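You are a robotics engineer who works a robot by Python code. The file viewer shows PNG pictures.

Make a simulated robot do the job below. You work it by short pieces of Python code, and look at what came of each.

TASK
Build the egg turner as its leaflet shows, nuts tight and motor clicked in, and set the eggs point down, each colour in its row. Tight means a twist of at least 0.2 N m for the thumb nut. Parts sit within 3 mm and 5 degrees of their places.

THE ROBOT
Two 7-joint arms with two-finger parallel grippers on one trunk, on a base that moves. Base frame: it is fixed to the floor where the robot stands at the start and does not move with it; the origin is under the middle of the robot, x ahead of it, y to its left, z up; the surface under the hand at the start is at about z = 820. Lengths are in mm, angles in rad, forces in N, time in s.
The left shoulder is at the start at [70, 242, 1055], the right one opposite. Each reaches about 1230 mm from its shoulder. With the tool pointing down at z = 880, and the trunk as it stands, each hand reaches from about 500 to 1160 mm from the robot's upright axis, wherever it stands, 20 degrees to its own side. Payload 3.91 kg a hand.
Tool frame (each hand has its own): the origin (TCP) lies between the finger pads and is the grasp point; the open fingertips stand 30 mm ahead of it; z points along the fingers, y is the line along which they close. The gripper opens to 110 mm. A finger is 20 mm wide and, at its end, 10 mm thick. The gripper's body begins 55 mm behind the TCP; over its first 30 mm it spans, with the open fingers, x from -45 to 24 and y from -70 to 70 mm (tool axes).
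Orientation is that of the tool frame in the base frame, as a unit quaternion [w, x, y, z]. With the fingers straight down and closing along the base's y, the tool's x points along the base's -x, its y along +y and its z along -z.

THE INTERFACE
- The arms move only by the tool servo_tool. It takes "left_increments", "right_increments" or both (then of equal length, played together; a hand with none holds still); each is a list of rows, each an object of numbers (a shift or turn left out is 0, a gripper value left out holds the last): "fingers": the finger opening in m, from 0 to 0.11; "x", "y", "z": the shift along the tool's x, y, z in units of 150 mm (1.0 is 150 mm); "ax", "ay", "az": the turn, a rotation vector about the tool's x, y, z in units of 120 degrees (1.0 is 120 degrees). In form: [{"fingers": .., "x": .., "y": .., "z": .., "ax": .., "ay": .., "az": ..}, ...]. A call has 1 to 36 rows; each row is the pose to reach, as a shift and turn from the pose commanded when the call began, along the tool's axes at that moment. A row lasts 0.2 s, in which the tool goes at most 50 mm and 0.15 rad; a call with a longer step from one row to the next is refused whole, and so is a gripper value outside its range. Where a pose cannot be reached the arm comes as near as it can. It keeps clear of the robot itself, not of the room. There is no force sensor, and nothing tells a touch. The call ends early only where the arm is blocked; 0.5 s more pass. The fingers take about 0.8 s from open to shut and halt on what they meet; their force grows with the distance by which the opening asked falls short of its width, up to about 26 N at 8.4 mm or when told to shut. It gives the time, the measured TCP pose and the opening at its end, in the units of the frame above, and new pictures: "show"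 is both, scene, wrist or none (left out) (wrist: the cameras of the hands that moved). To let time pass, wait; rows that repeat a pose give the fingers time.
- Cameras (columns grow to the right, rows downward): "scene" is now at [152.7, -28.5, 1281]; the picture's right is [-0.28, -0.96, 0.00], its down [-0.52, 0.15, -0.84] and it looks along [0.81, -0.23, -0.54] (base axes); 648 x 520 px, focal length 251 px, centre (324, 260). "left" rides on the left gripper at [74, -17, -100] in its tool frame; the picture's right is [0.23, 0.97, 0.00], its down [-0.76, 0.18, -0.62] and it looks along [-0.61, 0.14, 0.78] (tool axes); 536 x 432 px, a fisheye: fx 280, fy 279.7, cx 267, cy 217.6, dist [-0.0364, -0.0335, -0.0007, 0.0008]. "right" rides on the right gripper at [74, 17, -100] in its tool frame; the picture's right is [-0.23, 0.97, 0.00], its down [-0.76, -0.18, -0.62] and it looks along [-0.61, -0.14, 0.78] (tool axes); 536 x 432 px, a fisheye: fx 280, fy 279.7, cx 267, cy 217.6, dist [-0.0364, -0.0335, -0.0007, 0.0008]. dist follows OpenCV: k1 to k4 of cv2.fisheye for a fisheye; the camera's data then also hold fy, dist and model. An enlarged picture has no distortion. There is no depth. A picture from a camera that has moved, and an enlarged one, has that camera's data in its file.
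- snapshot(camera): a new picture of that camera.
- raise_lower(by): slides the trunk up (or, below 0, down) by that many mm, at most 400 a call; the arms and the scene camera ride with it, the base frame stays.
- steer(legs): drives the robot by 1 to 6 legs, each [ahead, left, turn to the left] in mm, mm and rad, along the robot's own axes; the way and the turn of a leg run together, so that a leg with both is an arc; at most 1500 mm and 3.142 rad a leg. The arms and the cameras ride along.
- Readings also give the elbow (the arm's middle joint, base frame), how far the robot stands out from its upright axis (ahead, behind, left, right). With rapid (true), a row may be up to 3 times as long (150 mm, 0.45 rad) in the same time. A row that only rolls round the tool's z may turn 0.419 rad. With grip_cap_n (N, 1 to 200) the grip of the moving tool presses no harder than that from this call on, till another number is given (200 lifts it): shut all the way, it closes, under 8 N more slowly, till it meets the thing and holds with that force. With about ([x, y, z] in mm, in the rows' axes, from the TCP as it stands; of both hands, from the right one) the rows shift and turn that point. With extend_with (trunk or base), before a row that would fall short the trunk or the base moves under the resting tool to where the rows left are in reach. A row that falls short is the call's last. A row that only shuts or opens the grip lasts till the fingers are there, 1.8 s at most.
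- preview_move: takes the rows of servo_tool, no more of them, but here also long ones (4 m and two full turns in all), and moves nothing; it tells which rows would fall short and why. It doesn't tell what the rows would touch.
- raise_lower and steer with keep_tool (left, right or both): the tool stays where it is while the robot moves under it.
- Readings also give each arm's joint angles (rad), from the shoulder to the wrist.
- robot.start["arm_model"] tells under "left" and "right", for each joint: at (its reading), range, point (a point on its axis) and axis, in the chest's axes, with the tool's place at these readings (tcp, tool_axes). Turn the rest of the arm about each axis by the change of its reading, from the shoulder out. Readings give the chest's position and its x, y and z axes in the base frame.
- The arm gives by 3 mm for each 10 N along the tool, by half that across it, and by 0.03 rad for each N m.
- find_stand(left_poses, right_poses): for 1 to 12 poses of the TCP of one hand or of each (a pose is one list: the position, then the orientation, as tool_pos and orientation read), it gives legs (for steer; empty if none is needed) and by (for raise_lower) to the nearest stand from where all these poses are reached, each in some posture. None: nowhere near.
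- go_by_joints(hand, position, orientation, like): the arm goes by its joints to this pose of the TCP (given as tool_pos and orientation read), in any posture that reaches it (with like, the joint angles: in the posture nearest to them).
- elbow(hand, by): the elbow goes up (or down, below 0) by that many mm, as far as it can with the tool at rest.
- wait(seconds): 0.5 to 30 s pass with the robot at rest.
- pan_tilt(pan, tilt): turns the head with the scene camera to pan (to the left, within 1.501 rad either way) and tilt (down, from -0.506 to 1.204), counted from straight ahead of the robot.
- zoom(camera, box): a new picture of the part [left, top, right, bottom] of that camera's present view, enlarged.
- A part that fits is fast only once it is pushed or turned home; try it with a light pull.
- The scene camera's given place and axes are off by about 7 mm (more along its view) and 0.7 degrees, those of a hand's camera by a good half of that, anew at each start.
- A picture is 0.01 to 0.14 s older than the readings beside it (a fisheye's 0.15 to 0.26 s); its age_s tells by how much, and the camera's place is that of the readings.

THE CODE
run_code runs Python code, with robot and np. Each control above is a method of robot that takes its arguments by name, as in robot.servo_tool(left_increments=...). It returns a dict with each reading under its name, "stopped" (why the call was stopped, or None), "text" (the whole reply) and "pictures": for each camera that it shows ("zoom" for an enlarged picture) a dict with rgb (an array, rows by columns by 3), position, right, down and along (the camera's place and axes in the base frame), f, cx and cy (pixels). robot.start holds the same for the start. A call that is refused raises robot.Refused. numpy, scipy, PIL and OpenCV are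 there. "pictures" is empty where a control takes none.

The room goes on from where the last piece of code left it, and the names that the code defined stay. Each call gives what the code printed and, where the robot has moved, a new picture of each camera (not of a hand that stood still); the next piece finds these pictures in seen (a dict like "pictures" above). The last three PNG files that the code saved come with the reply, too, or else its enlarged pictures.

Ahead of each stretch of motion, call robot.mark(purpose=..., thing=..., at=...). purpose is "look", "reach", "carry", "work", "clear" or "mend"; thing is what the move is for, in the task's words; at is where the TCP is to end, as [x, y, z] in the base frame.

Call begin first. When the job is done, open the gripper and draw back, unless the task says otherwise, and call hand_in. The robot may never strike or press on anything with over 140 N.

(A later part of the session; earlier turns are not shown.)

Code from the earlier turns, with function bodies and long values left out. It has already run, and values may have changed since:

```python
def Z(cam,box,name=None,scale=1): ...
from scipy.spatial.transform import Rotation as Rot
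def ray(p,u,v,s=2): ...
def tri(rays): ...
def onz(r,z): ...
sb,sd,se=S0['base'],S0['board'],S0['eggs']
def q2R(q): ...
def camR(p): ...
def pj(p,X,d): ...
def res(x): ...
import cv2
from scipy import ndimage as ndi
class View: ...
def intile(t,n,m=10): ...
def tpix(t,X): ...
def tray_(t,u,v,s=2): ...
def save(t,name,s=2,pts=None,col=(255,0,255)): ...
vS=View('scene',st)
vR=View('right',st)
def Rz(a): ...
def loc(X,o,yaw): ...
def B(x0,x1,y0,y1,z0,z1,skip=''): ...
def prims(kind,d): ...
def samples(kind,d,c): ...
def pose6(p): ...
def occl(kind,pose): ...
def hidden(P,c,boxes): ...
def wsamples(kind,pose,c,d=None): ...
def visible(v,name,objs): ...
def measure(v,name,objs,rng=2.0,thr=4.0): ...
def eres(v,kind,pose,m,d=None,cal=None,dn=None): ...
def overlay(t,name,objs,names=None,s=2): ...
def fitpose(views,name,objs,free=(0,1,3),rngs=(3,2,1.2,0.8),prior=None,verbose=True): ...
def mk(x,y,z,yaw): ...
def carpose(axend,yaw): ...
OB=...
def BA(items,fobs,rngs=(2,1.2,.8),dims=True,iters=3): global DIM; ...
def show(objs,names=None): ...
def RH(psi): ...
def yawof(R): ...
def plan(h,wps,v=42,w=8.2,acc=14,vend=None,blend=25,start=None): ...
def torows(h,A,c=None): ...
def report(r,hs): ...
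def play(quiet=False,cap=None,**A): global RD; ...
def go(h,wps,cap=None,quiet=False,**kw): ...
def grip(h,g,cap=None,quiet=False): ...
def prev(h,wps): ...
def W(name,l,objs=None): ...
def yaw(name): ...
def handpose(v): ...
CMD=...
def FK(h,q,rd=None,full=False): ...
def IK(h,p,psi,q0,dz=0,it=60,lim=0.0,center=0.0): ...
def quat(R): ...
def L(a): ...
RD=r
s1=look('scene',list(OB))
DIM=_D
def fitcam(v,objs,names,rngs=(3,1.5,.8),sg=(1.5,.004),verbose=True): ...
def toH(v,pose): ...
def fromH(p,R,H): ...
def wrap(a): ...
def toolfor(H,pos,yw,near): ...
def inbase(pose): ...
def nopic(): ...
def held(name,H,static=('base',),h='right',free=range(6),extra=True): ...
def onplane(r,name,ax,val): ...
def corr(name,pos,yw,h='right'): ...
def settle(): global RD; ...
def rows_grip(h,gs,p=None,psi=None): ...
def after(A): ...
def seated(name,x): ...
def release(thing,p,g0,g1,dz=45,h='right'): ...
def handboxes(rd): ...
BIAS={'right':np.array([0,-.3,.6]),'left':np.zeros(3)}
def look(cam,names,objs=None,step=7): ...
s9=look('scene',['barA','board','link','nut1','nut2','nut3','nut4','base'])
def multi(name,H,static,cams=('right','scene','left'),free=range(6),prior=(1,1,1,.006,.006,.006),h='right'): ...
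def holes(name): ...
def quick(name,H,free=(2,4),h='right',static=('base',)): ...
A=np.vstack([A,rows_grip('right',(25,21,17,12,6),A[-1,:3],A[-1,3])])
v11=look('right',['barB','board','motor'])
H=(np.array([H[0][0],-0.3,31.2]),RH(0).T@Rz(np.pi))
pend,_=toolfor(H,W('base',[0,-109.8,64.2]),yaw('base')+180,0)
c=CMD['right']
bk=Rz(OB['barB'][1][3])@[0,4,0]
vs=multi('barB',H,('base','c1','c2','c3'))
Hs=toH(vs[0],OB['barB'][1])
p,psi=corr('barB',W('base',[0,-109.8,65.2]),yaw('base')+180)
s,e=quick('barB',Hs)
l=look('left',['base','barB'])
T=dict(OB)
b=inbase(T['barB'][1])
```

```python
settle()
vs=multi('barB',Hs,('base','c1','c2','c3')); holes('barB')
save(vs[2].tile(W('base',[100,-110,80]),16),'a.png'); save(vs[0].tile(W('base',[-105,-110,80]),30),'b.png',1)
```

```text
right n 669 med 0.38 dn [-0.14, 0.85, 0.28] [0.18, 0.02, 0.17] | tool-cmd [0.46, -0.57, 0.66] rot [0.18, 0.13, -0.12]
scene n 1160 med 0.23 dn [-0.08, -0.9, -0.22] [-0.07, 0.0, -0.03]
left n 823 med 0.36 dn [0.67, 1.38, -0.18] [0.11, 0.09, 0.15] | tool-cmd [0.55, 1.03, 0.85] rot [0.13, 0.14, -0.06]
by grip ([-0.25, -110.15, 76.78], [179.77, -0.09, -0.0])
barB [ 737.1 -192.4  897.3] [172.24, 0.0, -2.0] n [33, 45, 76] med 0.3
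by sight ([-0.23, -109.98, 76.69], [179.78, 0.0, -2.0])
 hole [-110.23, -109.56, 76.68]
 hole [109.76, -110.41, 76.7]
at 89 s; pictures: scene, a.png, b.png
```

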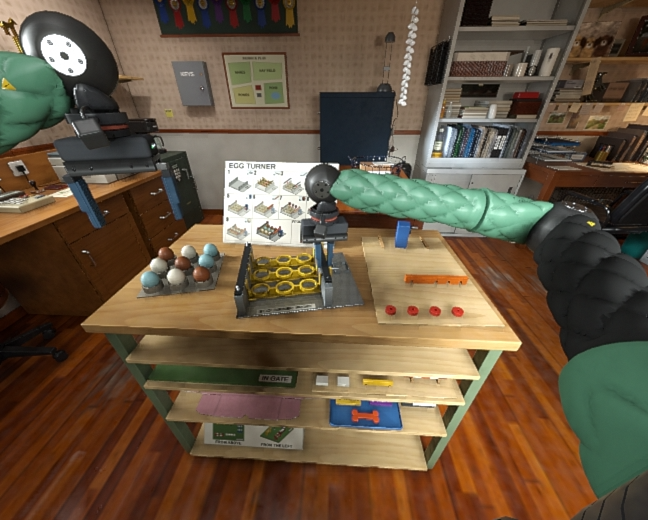

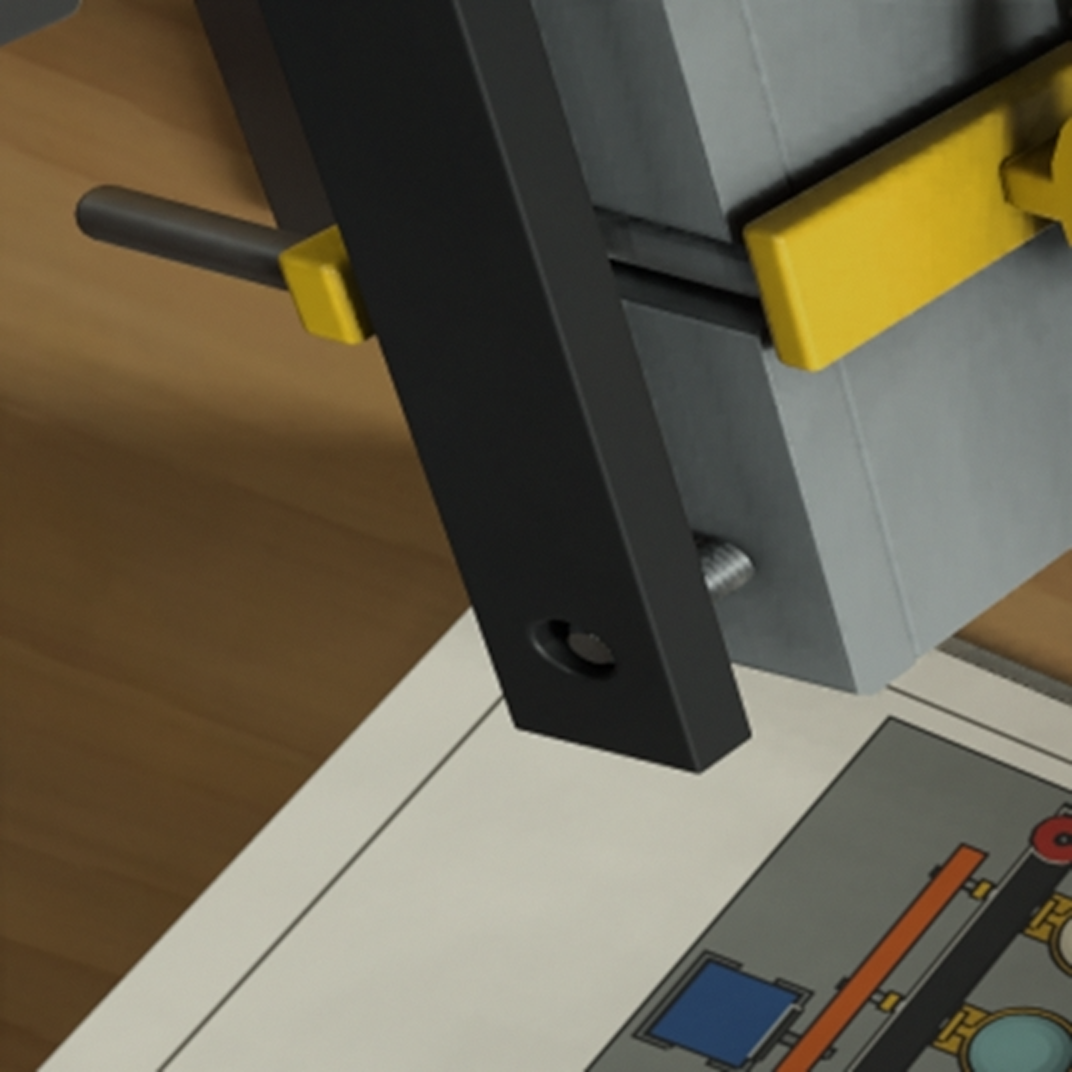

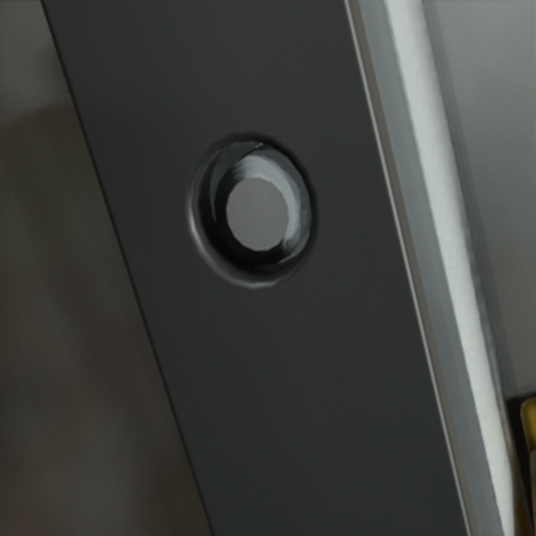

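```python
go('right',[dict(p=p+[0,0,-0.4],v=4)])
s,e=quick('barB',Hs)
def phase(views,name):
    o=OB[name][1][:3]; acc=0
    for v in views:
        th=np.radians(np.arange(0,360,1.5)); rr=np.arange(11.5,15.5,0.05); z=o[2]+DIM['nh']
        c,_=v.pose(); n0,_=v.norm(o+[0,0,10]); tl=[t for t in v.tiles if all(intile(t,v.norm(o+[a,b,14])[0],2)[0] for a in(-15,15) for b in(-15,15))]
        if not tl: continue
        t=max(tl,key=lambda q:q['f']); G=np.stack([o[0]+np.outer(np.cos(th),rr),o[1]+np.outer(np.sin(th),rr),np.full((len(th),len(rr)),z)],-1)
        u=tpix(t,G.reshape(-1,3))-.5; im=cv2.GaussianBlur(t['rgb'].astype(np.float32),(0,0),.8)[...,1]
        I=ndi.map_coordinates(im,[u[:,1],u[:,0]],order=1).reshape(len(th),-1); g=np.diff(I,axis=1); r=rr[1:][g.argmax(1)]
        dv=(c-o)[:2]; ok=(np.cos(th)*dv[0]+np.sin(th)*dv[1]<0.1*np.linalg.norm(dv))&(g.max(1)>0.8)
        if ok.sum()<30: continue
        A=np.c_[np.ones_like(th),np.cos(th),np.sin(th),np.cos(12*th),np.sin(12*th)][ok]; k=np.linalg.lstsq(A,r[ok],rcond=None)[0]; acc+=k[3]+1j*k[4]
        print('  ',name,v.cam,'r',k[0].round(2),'amp',np.hypot(k[3],k[4]).round(2),'corner',(np.degrees(np.arctan2(k[4],k[3]))/12).round(1))
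    return np.degrees(np.angle(acc))/12
PH={n:phase([vS,vR,s1,s9],n) for n in('nut1','nut2','nut3','nut4')}; print(PH)
lf=[onz(tray_(sb,968,222),820.6),onz(tray_(sb,0,172),820.6)]; print('leaflet foot',lf,[loc(x,OB['base'][1][:3],OB['base'][1][3]) for x in lf], 'studs',W('base',[110,110,0]),W('base',[110,-110,0]))
nopic()
```

```text
t=89.5 right pos [ 689.  -185.5  915.4] err [ 0.2  0.  -1.1] psi -7.8 rot err deg [0.01, 0.11, -0.01] grip 16.8 q [1.55, 0.86, -1.43, 2.03, 1.61, -1.69, 1.31]
barB ([-0.66, -109.93, 64.33], [179.89, -0.35, 0.16]) dz -1.11
   nut1 scene r 13.19 amp 0.19 corner 11.3
   nut1 right r 13.2 amp 0.17 corner 11.6
   nut1 scene r 13.1 amp 0.15 corner 12.0
   nut1 scene r 13.11 amp 0.17 corner 12.2
   nut2 scene r 13.17 amp 0.2 corner 12.9
   nut2 right r 13.26 amp 0.19 corner 11.2
   nut2 scene r 13.06 amp 0.2 corner 13.0
   nut2 scene r 13.18 amp 0.14 corner 11.4
   nut3 scene r 13.19 amp 0.16 corner 13.1
   nut3 right r 13.2 amp 0.18 corner 12.1
   nut3 scene r 13.12 amp 0.22 corner 11.4
   nut3 scene r 13.16 amp 0.16 corner 11.0
   nut4 scene r 13.19 amp 0.17 corner 11.8
   nut4 right r 12.92 amp 0.19 corner 12.8
   nut4 scene r 13.14 amp 0.17 corner 10.3
   nut4 scene r 13.13 amp 0.16 corner 11.6
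{'nut1': np.float64(11.759537671253476), 'nut2': np.float64(12.167949477281644), 'nut3': np.float64(11.84997624054575), 'nut4': np.float64(11.659888792961583)}
leaflet foot [array([ 896.2, -285. ,  820.6]), array([1052.5,   96.9,  820.6])] [array([ 169.7, -180.9,   -0. ]), array([274.5, 218.1,  -0. ])] studs [875.2  11.3 820.6] [ 846.3 -206.8  820.6]
at 89 s; pictures: scene, right, n.png
```

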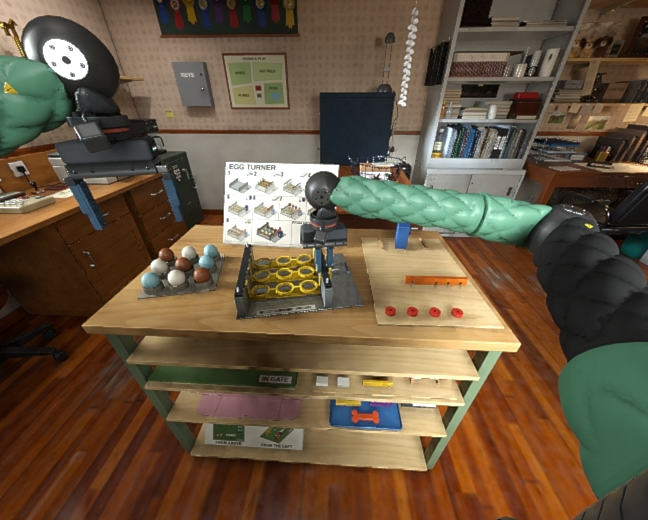

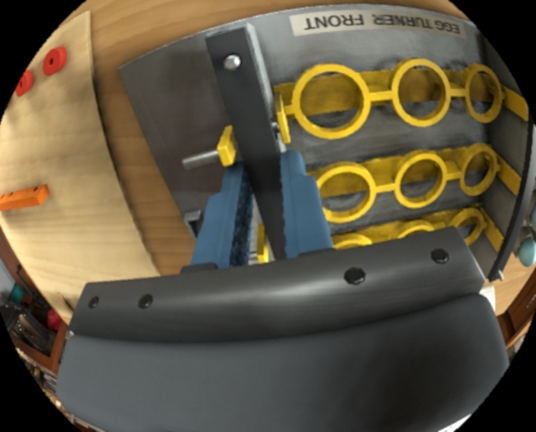

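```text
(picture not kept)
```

```python
z0=dict(f=1289.9,cx=545.1,cy=537.7,view=vS)
bl_,br_=onz(tray_(z0,27,452,1),822),onz(tray_(z0,595,481,1),822); wd=np.linalg.norm(bl_-br_)
for zt in np.arange(950,1150,1.):
    a,b=onz(tray_(z0,40,38,1),zt),onz(tray_(z0,617,50,1),zt)
    if np.linalg.norm(a-b)<wd: break
nrm=np.cross(bl_-br_,[0,0,1]); nrm/=np.linalg.norm(nrm); print(bl_,br_,a,b,'set back',(b-br_)@nrm,'stud gap',(br_-W('base',[110,-110,0]))@nrm)
p=CMD['right']['p'].copy()
release('second black bar',p,14,30,dz=30)
OB['barB']=('bar',np.r_[W('base',[0,-109.8,64.2]),np.radians(yaw('base')+180),0,0])
gp=W('nut1',[0,0,34.8])-BIAS['right']; robot.mark(purpose='reach',thing='first thumb nut',at=L(gp))
wps=[dict(p=np.r_[p[:2],962],b=15),dict(p=np.r_[gp[:2],950],psi=116.9,g=42,b=35),dict(p=gp+[0,0,22],v=20)]
try: go('right',wps,w=14); FASTROLL=True
except robot.Refused as e: print('refused',e); FASTROLL=False; go('right',wps)
settle()
v12=look('right',['nut1','nut2','nut3','board','link','base']); fitcam(v12,OB,['nut1','nut2','nut3','board','link','base']); print(handpose(v12)[0]-OB['nut1'][1][:3])
overlay(v12.box([110,20,450,290]),'b.png',OB,['nut1','nut2'],s=1)
```

```text
[1059.4  105.7  822. ] [ 899.4 -286.1  822. ] [1196.    48.1 1085. ] [1039.  -342.6 1085. ] set back 150.66633996078735 stud gap 79.05365826351812
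refused row 3 steps farther than a row can; nothing moved
t=97.0 right pos [ 539.9 -317.2  883.4] err [-0.5 -0.9  0.6] psi 116.9 rot err deg [0.16, 0.04, -0.24] grip 42.2 q [1.42, 1.24, -1.35, 2.35, 1.59, -1.66, -0.93]
right n 291 med 0.40 dn [-0.42, -0.19, -0.33] [-0.11, -0.02, 0.4] | tool-cmd [0.47, -0.35, 0.89] rot [0.05, 0.25, -0.32]
[ 0.5 -0.  57.1]
at 98 s; pictures: scene, right, b.png
```

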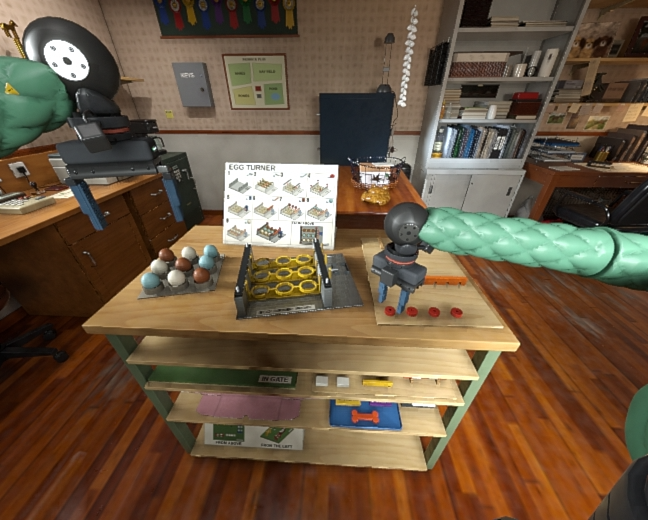

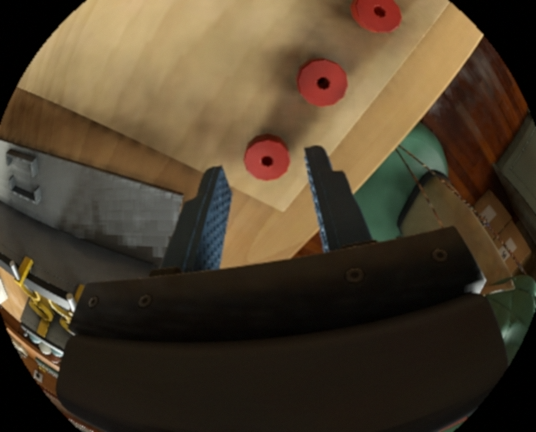

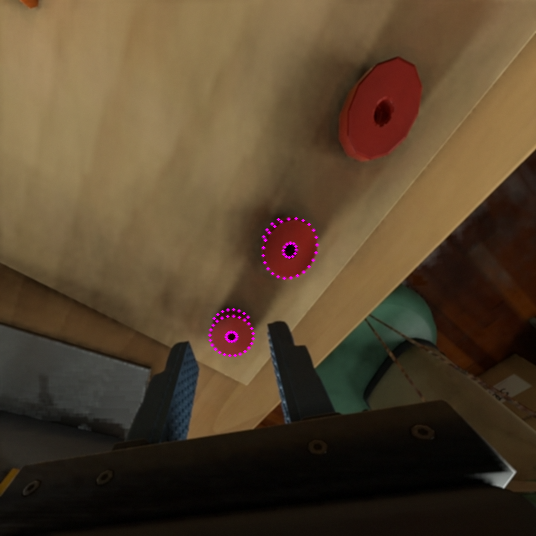

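```python
def picknut(name,v):
    e=handpose(v)[0]-OB[name][1][:3]; c=CMD['right']; p=c['p']+[-e[0],-e[1],34.8-e[2]]
    A=plan('right',[dict(p=p,g=36,v=9)]); A=np.vstack([A,rows_grip('right',(32,29,25,20,14),A[-1,:3],A[-1,3])]); play(right=A)
    others=[k for k in('nut1','nut2','nut3','nut4') if k!=name and OB[k][1][2]<830]
    v=look('right',[name,'board','link','base']+others); fitcam(v,OB,['board','link','base']+others); fitpose([v],name,OB,free=(0,1),rngs=(2,1,.6,.5))
    H=toH(v,OB[name][1]); print('nut in hand',H[0].round(2).tolist()); assert 23<RD['right_gripper_width']<27
    return (H[0],RH(0).T),v
H,v13=picknut('nut1',v12)
STUD={'FR':(-110,-109.8),'BR':(110,-109.8),'FL':(-110,109.8),'BL':(110,109.8)}
def overstud(name,stud,H,psi,thing):
    tgt=W('base',[*STUD[stud],87]); p=tgt-RH(psi)@H[0]-BIAS['right']; c=CMD['right']
    robot.mark(purpose='carry',thing=thing,at=L(p-[0,0,6]))
    go('right',[dict(dz=20,v=14,b=8),dict(p=np.r_[c['p'][:2],965],b=35),dict(p=np.r_[p[:2],965],psi=psi,b=16),dict(p=p,v=12)])
    settle()
overstud('nut1','FR',H,228,'first thumb nut')
vs=multi('nut1',H,('base','c1','c2','c3','barA','barB'),free=(0,1,2))
overlay(vs[1].tile(W('base',[-110,-110,85]),18),'a.png',OB,['nut1','base']); overlay(vs[0].tile(W('base',[-110,-110,90]),45),'b.png',OB,['nut1','base'])
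```

```text
t=100.1 right pos [ 539.6 -317.   860. ] err [-0.3 -0.7 -0.6] psi 116.9 rot err deg [0.0, 0.0, 0.17] grip 26.0 q [1.42, 1.25, -1.4, 2.36, 1.56, -1.62, -0.94]
right n 263 med 0.48 dn [-0.78, 0.67, -0.28] [0.05, 0.21, -0.03] | tool-cmd [0.24, 0.03, 1.17] rot [-0.09, 0.13, 0.16]
nut1 [ 540.2 -316.6  826.6] [0.71, 0.0, 0.0] n [37] med 0.27
nut in hand [0.28, -0.03, 35.08]
t=105.3 right pos [ 627.3 -177.9  943.2] err [-0.8 -0.2  1.1] psi 228.0 rot err deg [-0.09, 0.21, 0.16] grip 25.7 q [1.5, 0.88, -1.3, 2.15, 1.65, -1.77, -2.7]
right n 711 med 0.51 dn [-0.01, -0.43, -0.43] [-0.4, -0.03, 0.05] | tool-cmd [-0.11, -0.28, 1.2] rot [-0.23, 0.32, -0.06]
scene n 1137 med 0.26 dn [0.11, -1.34, -0.4] [-0.1, -0.01, -0.02]
left n 1023 med 0.36 dn [0.8, 1.3, 0.19] [0.1, 0.05, 0.15] | tool-cmd [0.73, 1.12, 0.53] rot [0.11, 0.13, -0.08]
by grip ([-110.29, -109.96, 87.59], [-124.53, -0.39, -0.09])
nut1 [ 628.1 -177.9  908.5] [-132.06, -0.39, -0.09] n [34, 10, 11] med 0.28
by sight ([-110.12, -109.89, 87.87], [-124.53, -0.39, -0.09])
at 106 s; pictures: scene, right, a.png, b.png
```

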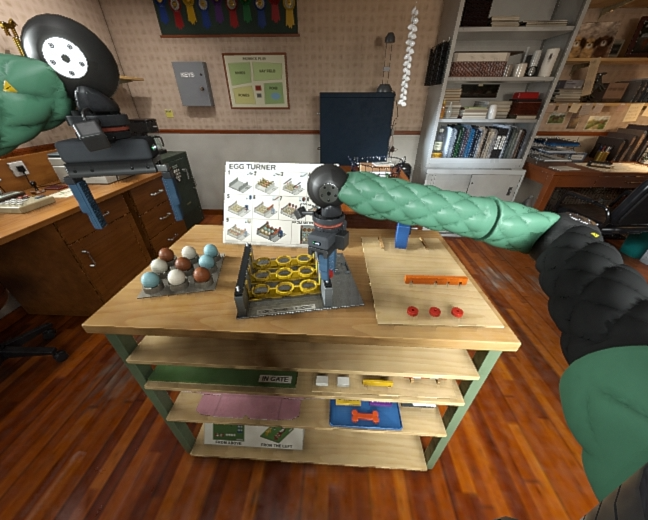

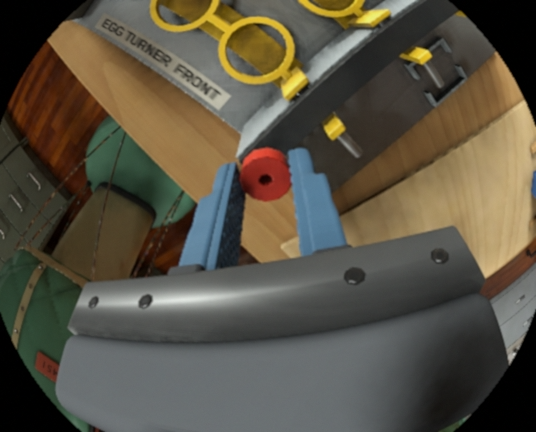

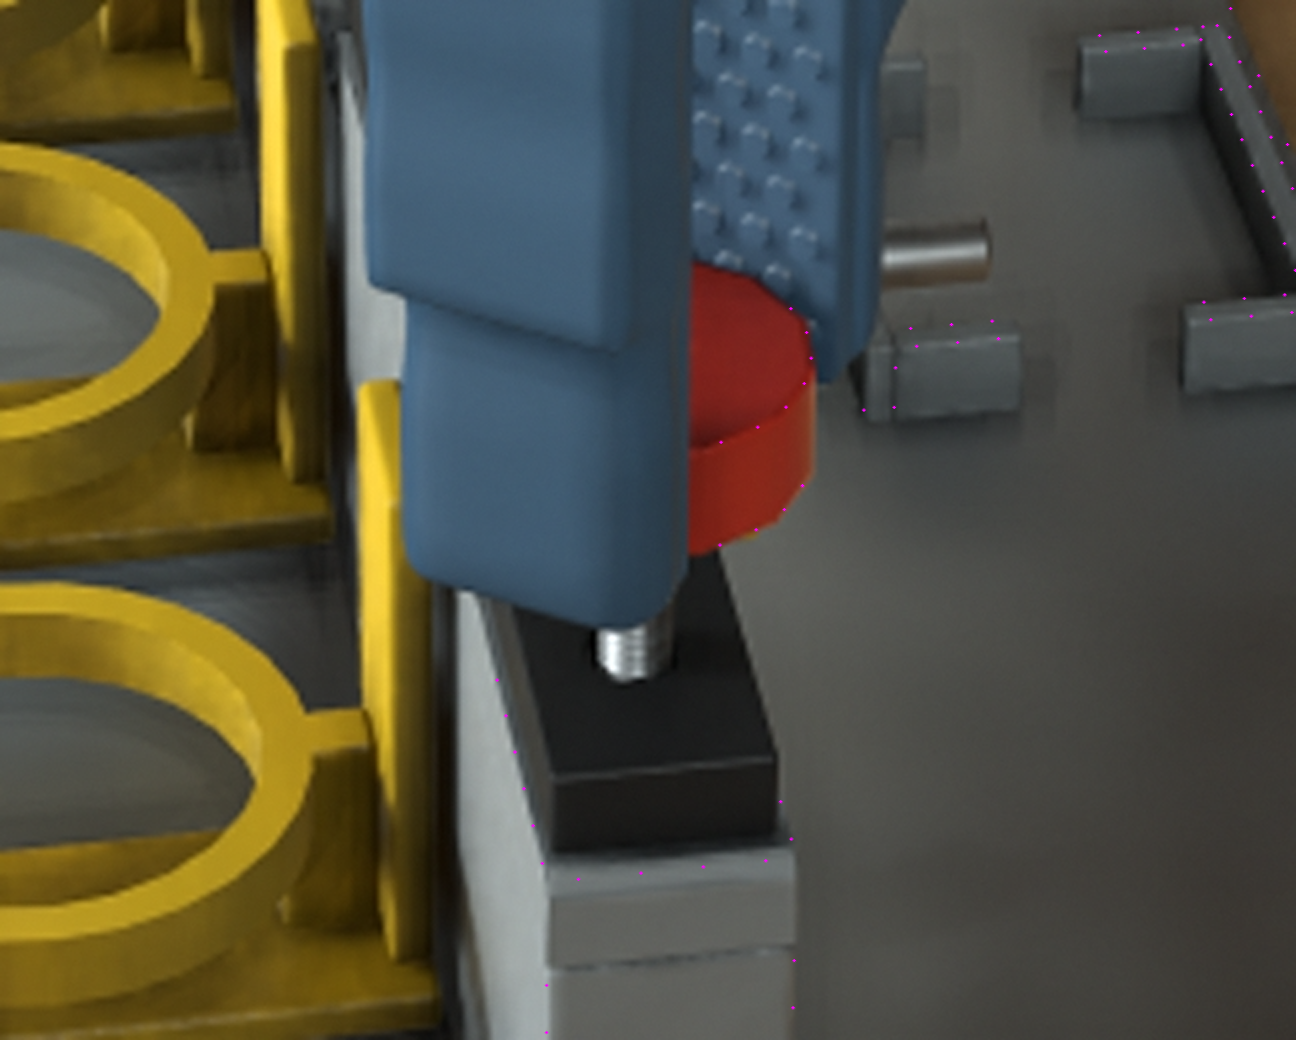

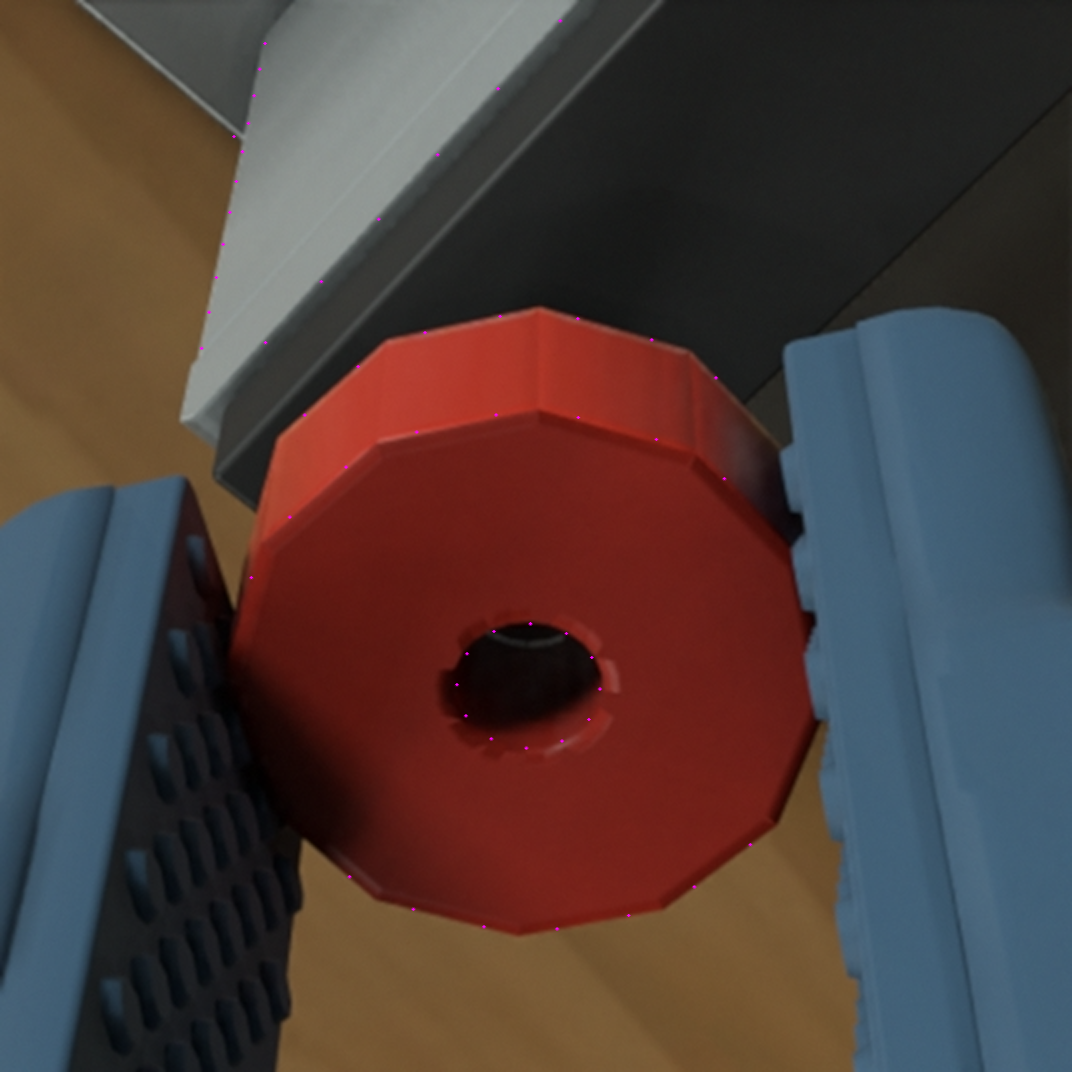

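```python
c=CMD['right']; Hn=toH(vs[0],OB['nut1'][1]); zc0=c['p'][2]-inbase(OB['nut1'][1])[0][2]; print(Hn[0],zc0)
d=W('base',[-110.1,-109.8,77.5])-OB['nut1'][1][:3]
go('right',[dict(p=c['p']+d,v=2.5)]); settle()
ST=('base','c1','c2','c3','barA','barB')
def nutstate(name,H,pic=None):
    c=CMD['right']; OB[name]=('nut',fromH(c['p']+BIAS['right'],RH(c['psi']),H))
    v=look('right',[name]+list(ST),step=6); fitcam(v,OB,ST,rngs=(5,3,1.5,.8),sg=(2.5,.004))
    OB[name]=('nut',fromH(*handpose(v),H)); fitpose([v],name,OB,free=(0,1,2),rngs=(2,1,.6),verbose=False); H2=toH(v,OB[name][1])
    print(name,'in base',inbase(OB[name][1])[0],'in hand',H2[0].round(2).tolist(),'grip',RD['right_gripper_width'])
    if pic: overlay(v.tile(OB[name][1][:3]+[0,0,8],45),pic,OB,[name],s=1)
    return v
v=nutstate('nut1',Hn,'a.png')
```

```text
[ 0.4  0.1 34.8] 854.2519168015133
t=107.1 right pos [ 628.4 -178.3  932.8] err [ 0.3 -0.7  1. ] psi 228.0 rot err deg [-0.09, 0.21, 0.16] grip 25.7 q [1.48, 0.88, -1.31, 2.16, 1.63, -1.76, -2.7]
right n 683 med 0.48 dn [0.12, -0.5, -0.27] [-0.34, -0.03, 0.06] | tool-cmd [0.01, -0.36, 0.96] rot [-0.2, 0.27, -0.07]
nut1 in base [-109.93, -109.78, 77.36] in hand [0.48, 0.04, 34.71] grip 25.7
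at 108 s; pictures: scene, right, a.png
```

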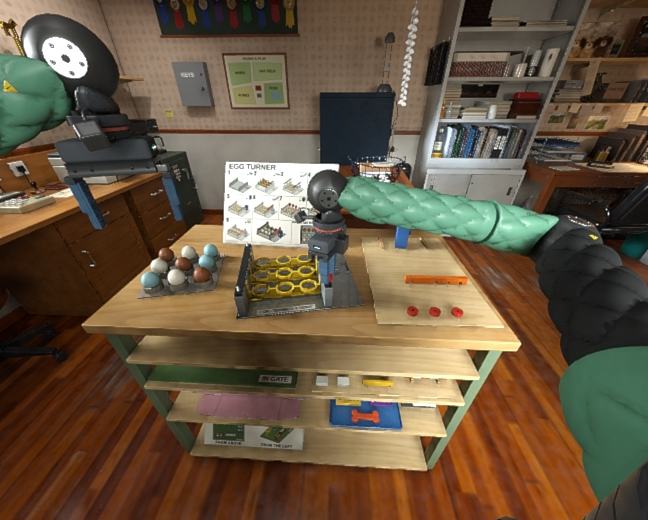

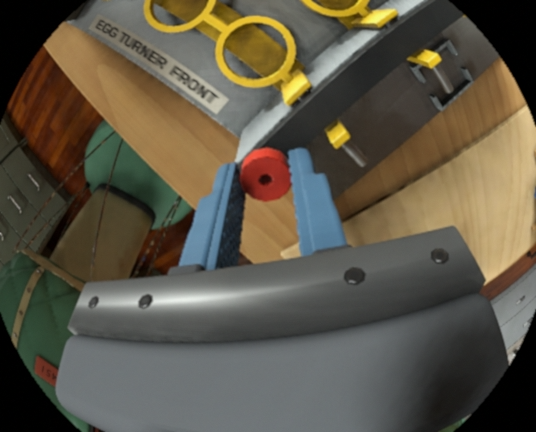

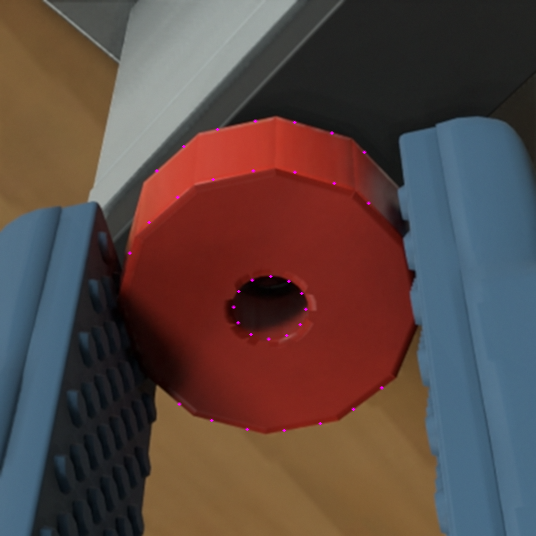

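```python
robot.mark(purpose='work',thing='first thumb nut',at=L(CMD['right']['p']-[0,0,5]))
go('right',[dict(dz=-4.2,v=2)]); settle()
v=nutstate('nut1',Hn,'a.png')
l=look('left',['base','nut1']); save(l.tile(W('base',[-110,-110,78]),12),'b.png',1)
```

```text
t=108.3 right pos [ 627.2 -178.4  930.1] err [-0.9 -0.8  2.5] psi 228.0 rot err deg [-0.09, 0.21, 0.16] grip 25.7 q [1.48, 0.88, -1.31, 2.16, 1.62, -1.76, -2.7]
right n 666 med 0.48 dn [-0.37, -4.43, 0.78] [0.07, -0.05, 0.16] | tool-cmd [-0.21, -0.03, 3.66] rot [-0.2, 0.26, -0.12]
nut1 in base [-110.16, -109.46, 75.9] in hand [0.52, 0.05, 34.68] grip 25.7
at 109 s; pictures: scene, a.png, b.png
```

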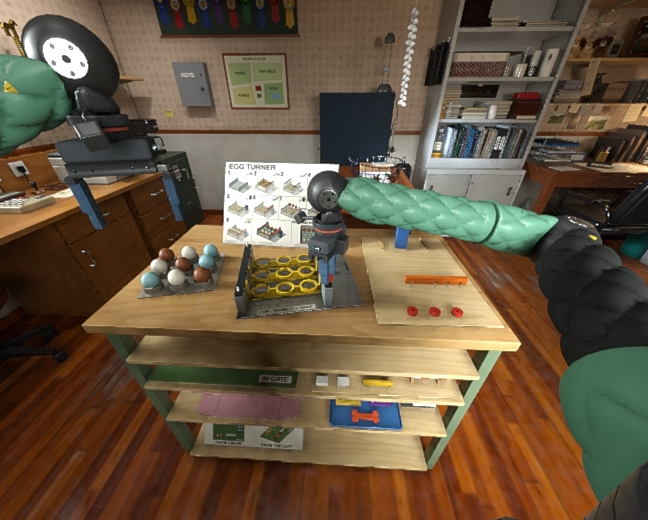

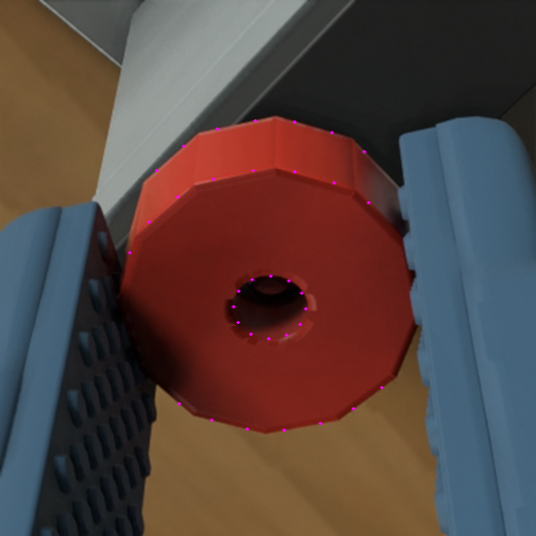

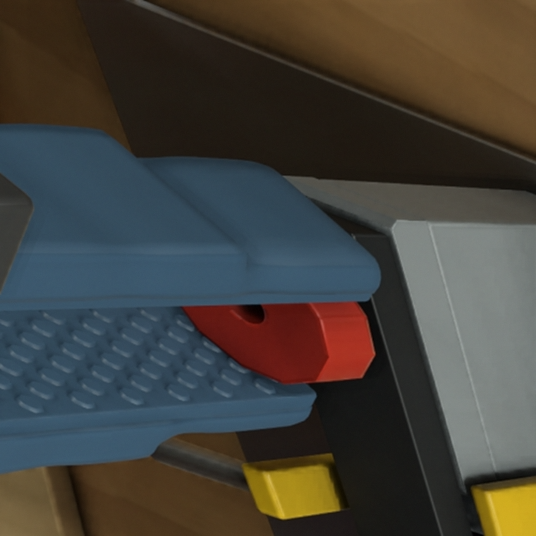

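```python
def rollrows(h,dpsi,w=23.5,start=None,g=None):
    c=start or CMD[h]; n=int(np.ceil(abs(dpsi)/w+0.6)); wt=np.ones(n)
    if n>2: wt[0]=wt[-1]=0.7
    s=np.cumsum(wt)/wt.sum(); assert abs(dpsi)*wt.max()/wt.sum()<24
    return np.array([np.r_[c['p'],c['psi']+dpsi*k,c['g'] if g is None else g] for k in s])
play(right=rollrows('right',-160,g=0),cap=16); settle()
v=nutstate('nut1',Hn,'a.png')
s=look('scene',['base','c1','c2','c3']); fitcam(s,OB,['base','c1','c2','c3'])
```

```text
t=110.8 right pos [ 627.5 -177.9  929.6] err [-0.6 -0.3  2. ] psi 68.0 rot err deg [0.03, -0.25, 0.24] grip 26.2 q [1.51, 0.88, -1.35, 2.16, 1.63, -1.74, 0.09]
right n 441 med 0.50 dn [0.21, 1.97, -1.64] [-0.12, 0.07, 0.0] | tool-cmd [0.13, 0.5, 3.27] rot [0.13, -0.03, 0.04]
nut1 in base [-110.28, -109.66, 75.77] in hand [0.62, 0.05, 34.41] grip 26.2
scene n 1015 med 0.24 dn [-0.7, -0.55, -0.24] [-0.05, 0.04, 0.0]
at 111 s; pictures: scene, right, a.png
```

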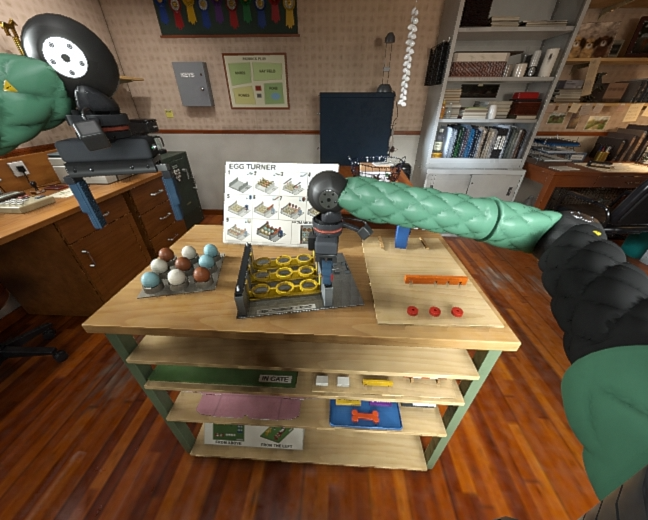

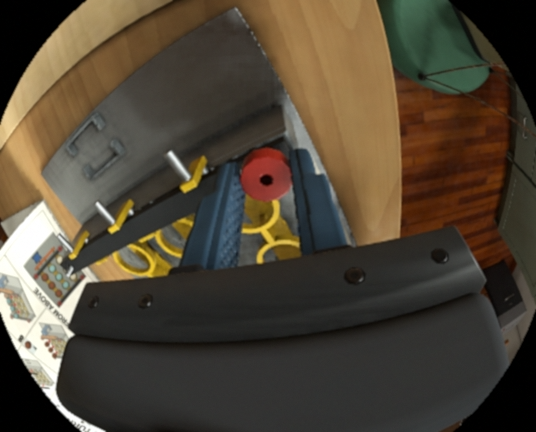

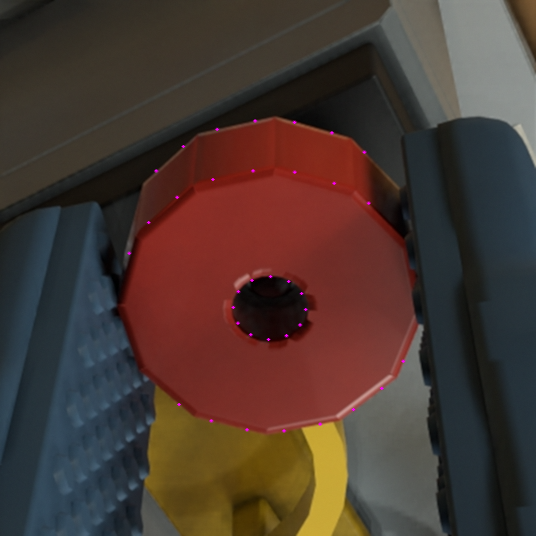

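```python
play(right=rollrows('right',-160)); settle()
v=nutstate('nut1',Hn,'a.png')
s=look('scene',['base','c1','c2','c3','nut1']); fitcam(s,OB,['base','c1','c2','c3']); l=look('left',['base','nut1','c1']); fitcam(l,OB,ST); T=dict(OB); fitpose([s,l,v],'nut1',T,free=(0,1,2),rngs=(1.2,.8,.5)); print(inbase(T['nut1'][1]))
```

```text
t=113.4 right pos [ 628.5 -177.4  929.7] err [0.4 0.2 2.1] psi -92.0 rot err deg [-0.08, -0.08, 0.06] grip 26.2 q [1.56, 0.89, -1.4, 2.16, 1.65, -1.71, 2.88]
right n 845 med 0.46 dn [-0.56, 0.75, -1.85] [-0.18, 0.2, -0.03] | tool-cmd [-0.05, -0.03, 2.76] rot [-0.22, -0.09, 0.15]
nut1 in base [-110.11, -109.3, 75.42] in hand [0.51, 0.06, 34.25] grip 26.2
scene n 1125 med 0.24 dn [-0.86, -0.67, -0.43] [-0.06, 0.05, 0.01]
left n 1014 med 0.39 dn [0.6, 0.73, -1.35] [-0.06, 0.13, 0.21] | tool-cmd [-0.36, 0.83, 1.59] rot [0.24, -0.0, -0.08]
nut1 [ 628.1 -177.5  895.7] [-91.85, -0.21, 0.1] n [8, 34, 35] med 0.43
([-110.17, -109.49, 75.1], [-84.32, -0.21, 0.1])
at 114 s; pictures: scene, right, a.png
```

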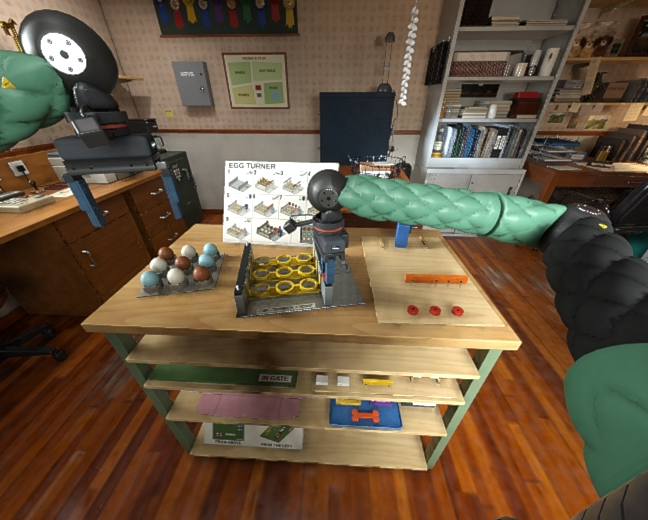

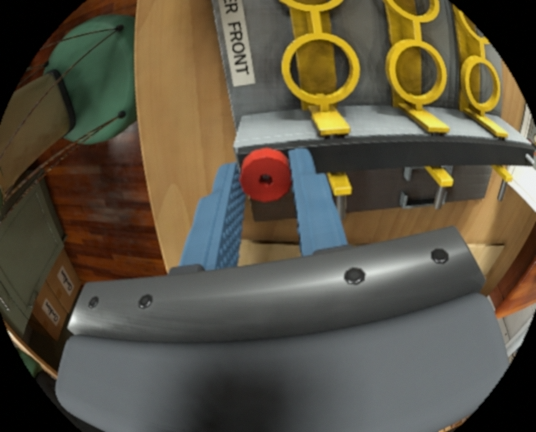

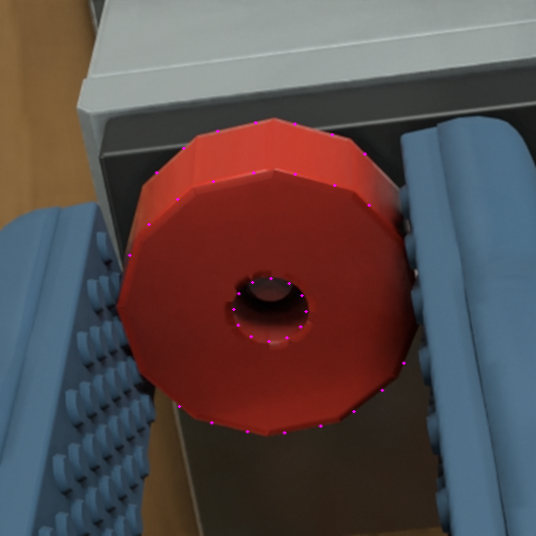

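```python
def stroke(back,fwd,cap=None,p=None,quiet=False):
    c=CMD['right']; A=rows_grip('right',[33]); 
    if p is not None: A=np.vstack([A,rows_grip('right',[33],p)])
    A=np.vstack([A,rollrows('right',back,start=after(A))]); A=np.vstack([A,np.r_[A[-1,:4],0]]); A=np.vstack([A,rollrows('right',-fwd,start=after(A))])
    return play(right=A,cap=cap,quiet=quiet)
def nutz(name,pic=None):
    c=CMD['right']; z=OB[name][1][2]
    v=look('right',[name]+list(ST),step=6); fitcam(v,OB,ST,rngs=(3,1.5,.8),sg=(2.5,.004))
    s=look('scene',['base','c1','c2','c3',name]); fitcam(s,OB,['base','c1','c2','c3'],verbose=False); l=look('left',['base',name,'c1']); fitcam(l,OB,ST,verbose=False,sg=(3,.004))
    fitpose([s,l,v],name,OB,free=(0,1,2),rngs=(2,1.2,.8,.5),verbose=False); print(name,inbase(OB[name][1])[0],'scene dn',np.degrees(s.dn[3:]).round(2).tolist())
    if pic: overlay(v.tile(OB[name][1][:3]+[0,0,8],45),pic,OB,[name],s=1)
    return v,s,l
OB['nut1']=T['nut1']
stroke(330,330); settle(); nutz('nut1')
stroke(330,330); settle(); nutz('nut1','a.png');
```

```text
t=121.9 right pos [ 628.9 -177.2  926.4] err [ 0.8  0.4 -1.2] psi -92.0 rot err deg [0.0, 0.0, -0.11] grip 24.2 q [1.56, 0.89, -1.4, 2.16, 1.65, -1.71, 2.88]
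right n 783 med 0.50 dn [-0.37, -1.7, 0.3] [-0.14, 0.02, 0.1] | tool-cmd [-0.07, 0.66, -0.51] rot [-0.15, -0.04, -0.06]
nut1 [-110.17, -109.4, 74.23] scene dn [-0.05, 0.07, 0.01]
t=130.9 right pos [ 628.1 -178.5  925.8] err [-0.  -0.9 -1.8] psi -92.0 rot err deg [0.08, 0.08, 0.06] grip 24.6 q [1.56, 0.89, -1.4, 2.16, 1.65, -1.71, 2.88]
right n 839 med 0.45 dn [0.01, -0.04, -0.01] [-0.03, -0.01, 0.0] | tool-cmd [-0.03, -0.31, 0.62] rot [-0.03, 0.02, -0.01]
nut1 [-110.21, -109.5, 73.14] scene dn [-0.05, 0.05, -0.0]
at 131 s; pictures: scene, a.png
```

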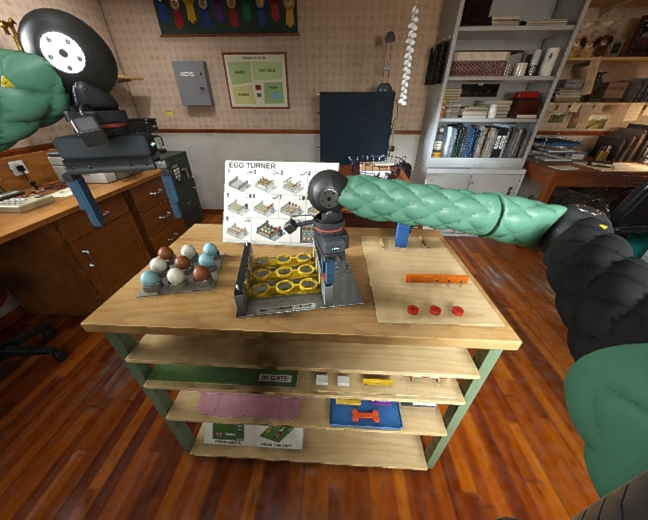

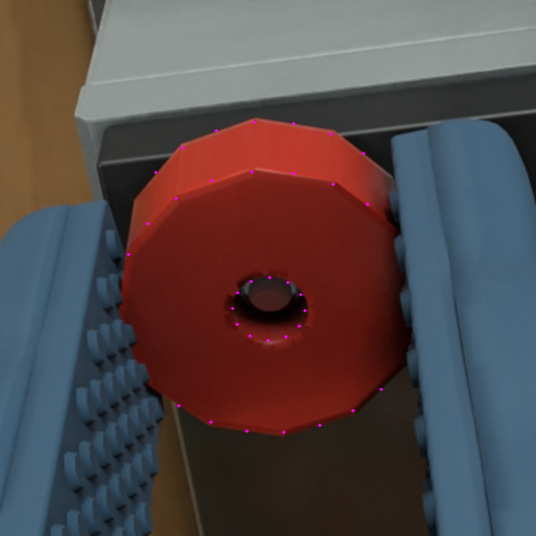

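```python
def fitcam(v,objs,names,rngs=(3,1.5,.8),sg=(1.5,.004),verbose=True):
    for rng in rngs:
        ms=[(n,measure(v,n,objs,rng)) for n in names]; ms=[(n,m) for n,m in ms if len(m)]
        c,_=v.pose(); Ps=np.vstack([wsamples(*objs[n],c)[0][m[:,0].astype(int)] for n,m in ms]); M=np.vstack([m for n,m in ms])
        f=lambda x:((v.norm(Ps,None,x)[0]-M[:,1:3])*M[:,3:5]).sum(1)/M[:,5]
        pw=1/np.repeat(sg,3)**2; E=np.diag([.01]*3+[1e-5]*3)
        for it in range(6):
            r=f(v.dn); J=np.array([(f(v.dn+e)-r)/e.sum() for e in E]).T; w=0.5/(1+(r/max(1,rng))**2)
            v.dn=v.dn-np.linalg.solve(J.T@(J*w[:,None])+np.diag(pw),J.T@(w*r)+pw*v.dn)
    if v.cam!='scene':
        p,R=handpose(v); c=CMD[v.cam]; v.dp=p-c['p']; v.dr=np.degrees(Rot.from_matrix(R@RH(c['psi']).T).as_rotvec())
    if verbose: print(f'{v.cam} n {len(M)} med {np.median(abs(r)):.2f}',f'tool-cmd {v.dp.round(2).tolist()} rot {v.dr.round(2).tolist()}' if v.cam!='scene' else f'dn {v.dn[:3].round(2).tolist()} {np.degrees(v.dn[3:]).round(2).tolist()}')
def nutphase(v,name):
    o=OB[name][1][:3]; t=v.tile(o+[0,0,8],45); th=np.radians(np.arange(0,360,1.)); rr=np.arange(11.8,15,0.04); z=o[2]+DIM['nh']
    G=np.stack([o[0]+np.outer(np.cos(th),rr),o[1]+np.outer(np.sin(th),rr),np.full((len(th),len(rr)),z)],-1); u=tpix(t,G.reshape(-1,3))-.5
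    f=t['rgb'].astype(np.float32)+5; im=cv2.GaussianBlur(f[...,1]/f[...,0],(0,0),1)
    I=ndi.map_coordinates(im,[u[:,1],u[:,0]],order=1).reshape(len(th),-1); g=np.diff(I,axis=1); r=rr[1:][g.argmax(1)]
    a=np.radians(CMD['right']['psi']); ok=np.cos(th-a)>np.cos(np.radians(58))
    A=np.c_[np.ones_like(th),np.cos(th),np.sin(th),np.cos(12*th),np.sin(12*th)][ok]; k=np.linalg.lstsq(A,r[ok],rcond=None)[0]; ph=np.degrees(np.arctan2(k[4],k[3]))/12
    return ph,(ph-CMD['right']['psi'])%30,np.hypot(k[3],k[4]),t
def tcheck(name,pic=None):
    settle(); v,s,l=nutz(name); ph,rel,amp,t=nutphase(v,name); print(f'   lag {v.dr[2]:.2f} deg; corner at {ph:.1f} (in hand {rel:.1f}, amp {amp:.2f}); grip',RD['right_gripper_width'])
    if pic: save(t,pic,1)
    return v.dr[2],ph,rel
stroke(330,165); tcheck('nut1','a.png')
```

```text
t=138.1 right pos [ 627.9 -178.4  926. ] err [-0.2 -0.8 -1.6] psi 73.0 rot err deg [0.0, 0.0, 0.17] grip 26.1 q [1.5, 0.88, -1.34, 2.16, 1.62, -1.74, 0.0]
right n 458 med 0.46 tool-cmd [-0.22, -0.41, 0.8] rot [0.0, 0.09, 0.02]
nut1 [-110.26, -109.77, 72.84] scene dn [-0.05, 0.02, -0.01]
   lag 0.02 deg; corner at -12.5 (in hand 4.5, amp 0.21); grip 26.1
at 139 s; pictures: scene, right, a.png
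```

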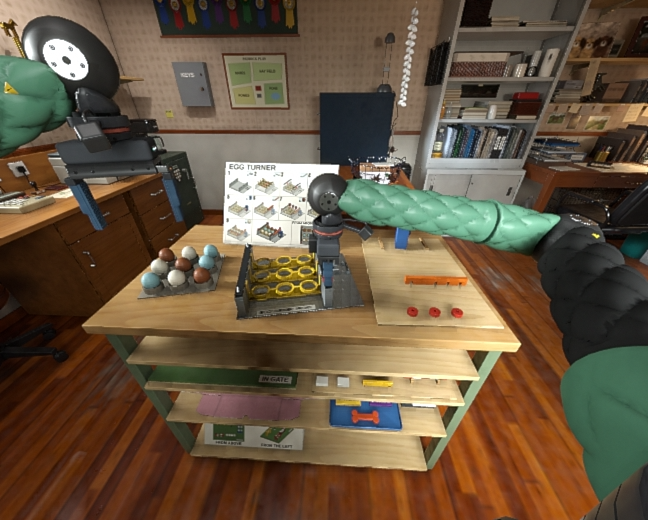

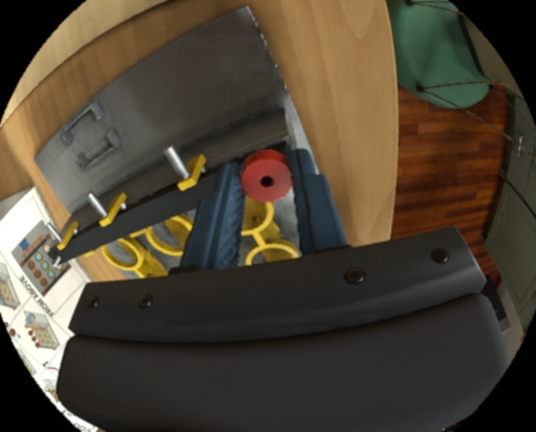

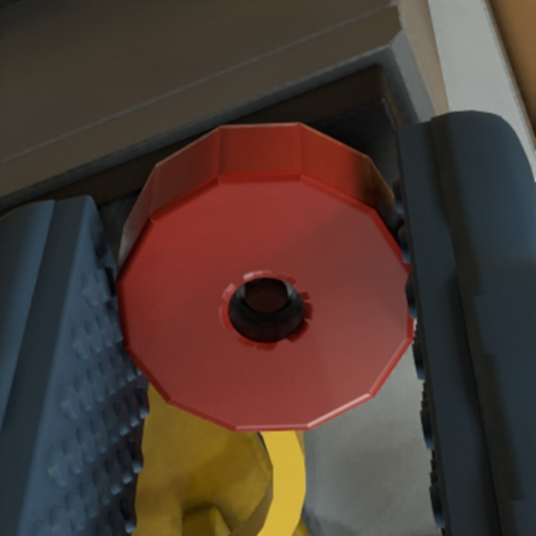

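```python
play(right=rollrows('right',-80)); a=tcheck('nut1','a.png')
if a[0]<0.25:
    play(right=rollrows('right',-80)); a=tcheck('nut1','b.png')
```

```text
t=140.1 right pos [ 629.  -177.6  927.9] err [0.9 0.  0.3] psi -7.0 rot err deg [0.02, 0.34, 0.12] grip 25.9 q [1.51, 0.88, -1.35, 2.16, 1.63, -1.73, 1.4]
right n 448 med 0.29 tool-cmd [0.2, 0.0, 1.35] rot [0.13, 0.28, 0.05]
nut1 [-110.23, -109.56, 73.09] scene dn [-0.05, 0.01, -0.01]
   lag 0.05 deg; corner at 14.8 (in hand 21.8, amp 0.14); grip 25.9
t=142.5 right pos [ 628.7 -177.8  927.4] err [ 0.6 -0.2 -0.2] psi -87.0 rot err deg [0.16, 0.0, 0.4] grip 24.6 q [1.54, 0.89, -1.38, 2.16, 1.64, -1.72, 2.79]
right n 762 med 0.45 tool-cmd [0.0, -0.2, 0.7] rot [0.06, 0.01, 0.29]
nut1 [-110.1, -109.48, 72.98] scene dn [-0.05, 0.01, -0.02]
   lag 0.29 deg; corner at 13.3 (in hand 10.3, amp 0.18); grip 24.6
at 143 s; pictures: scene, right, a.png, b.png
```

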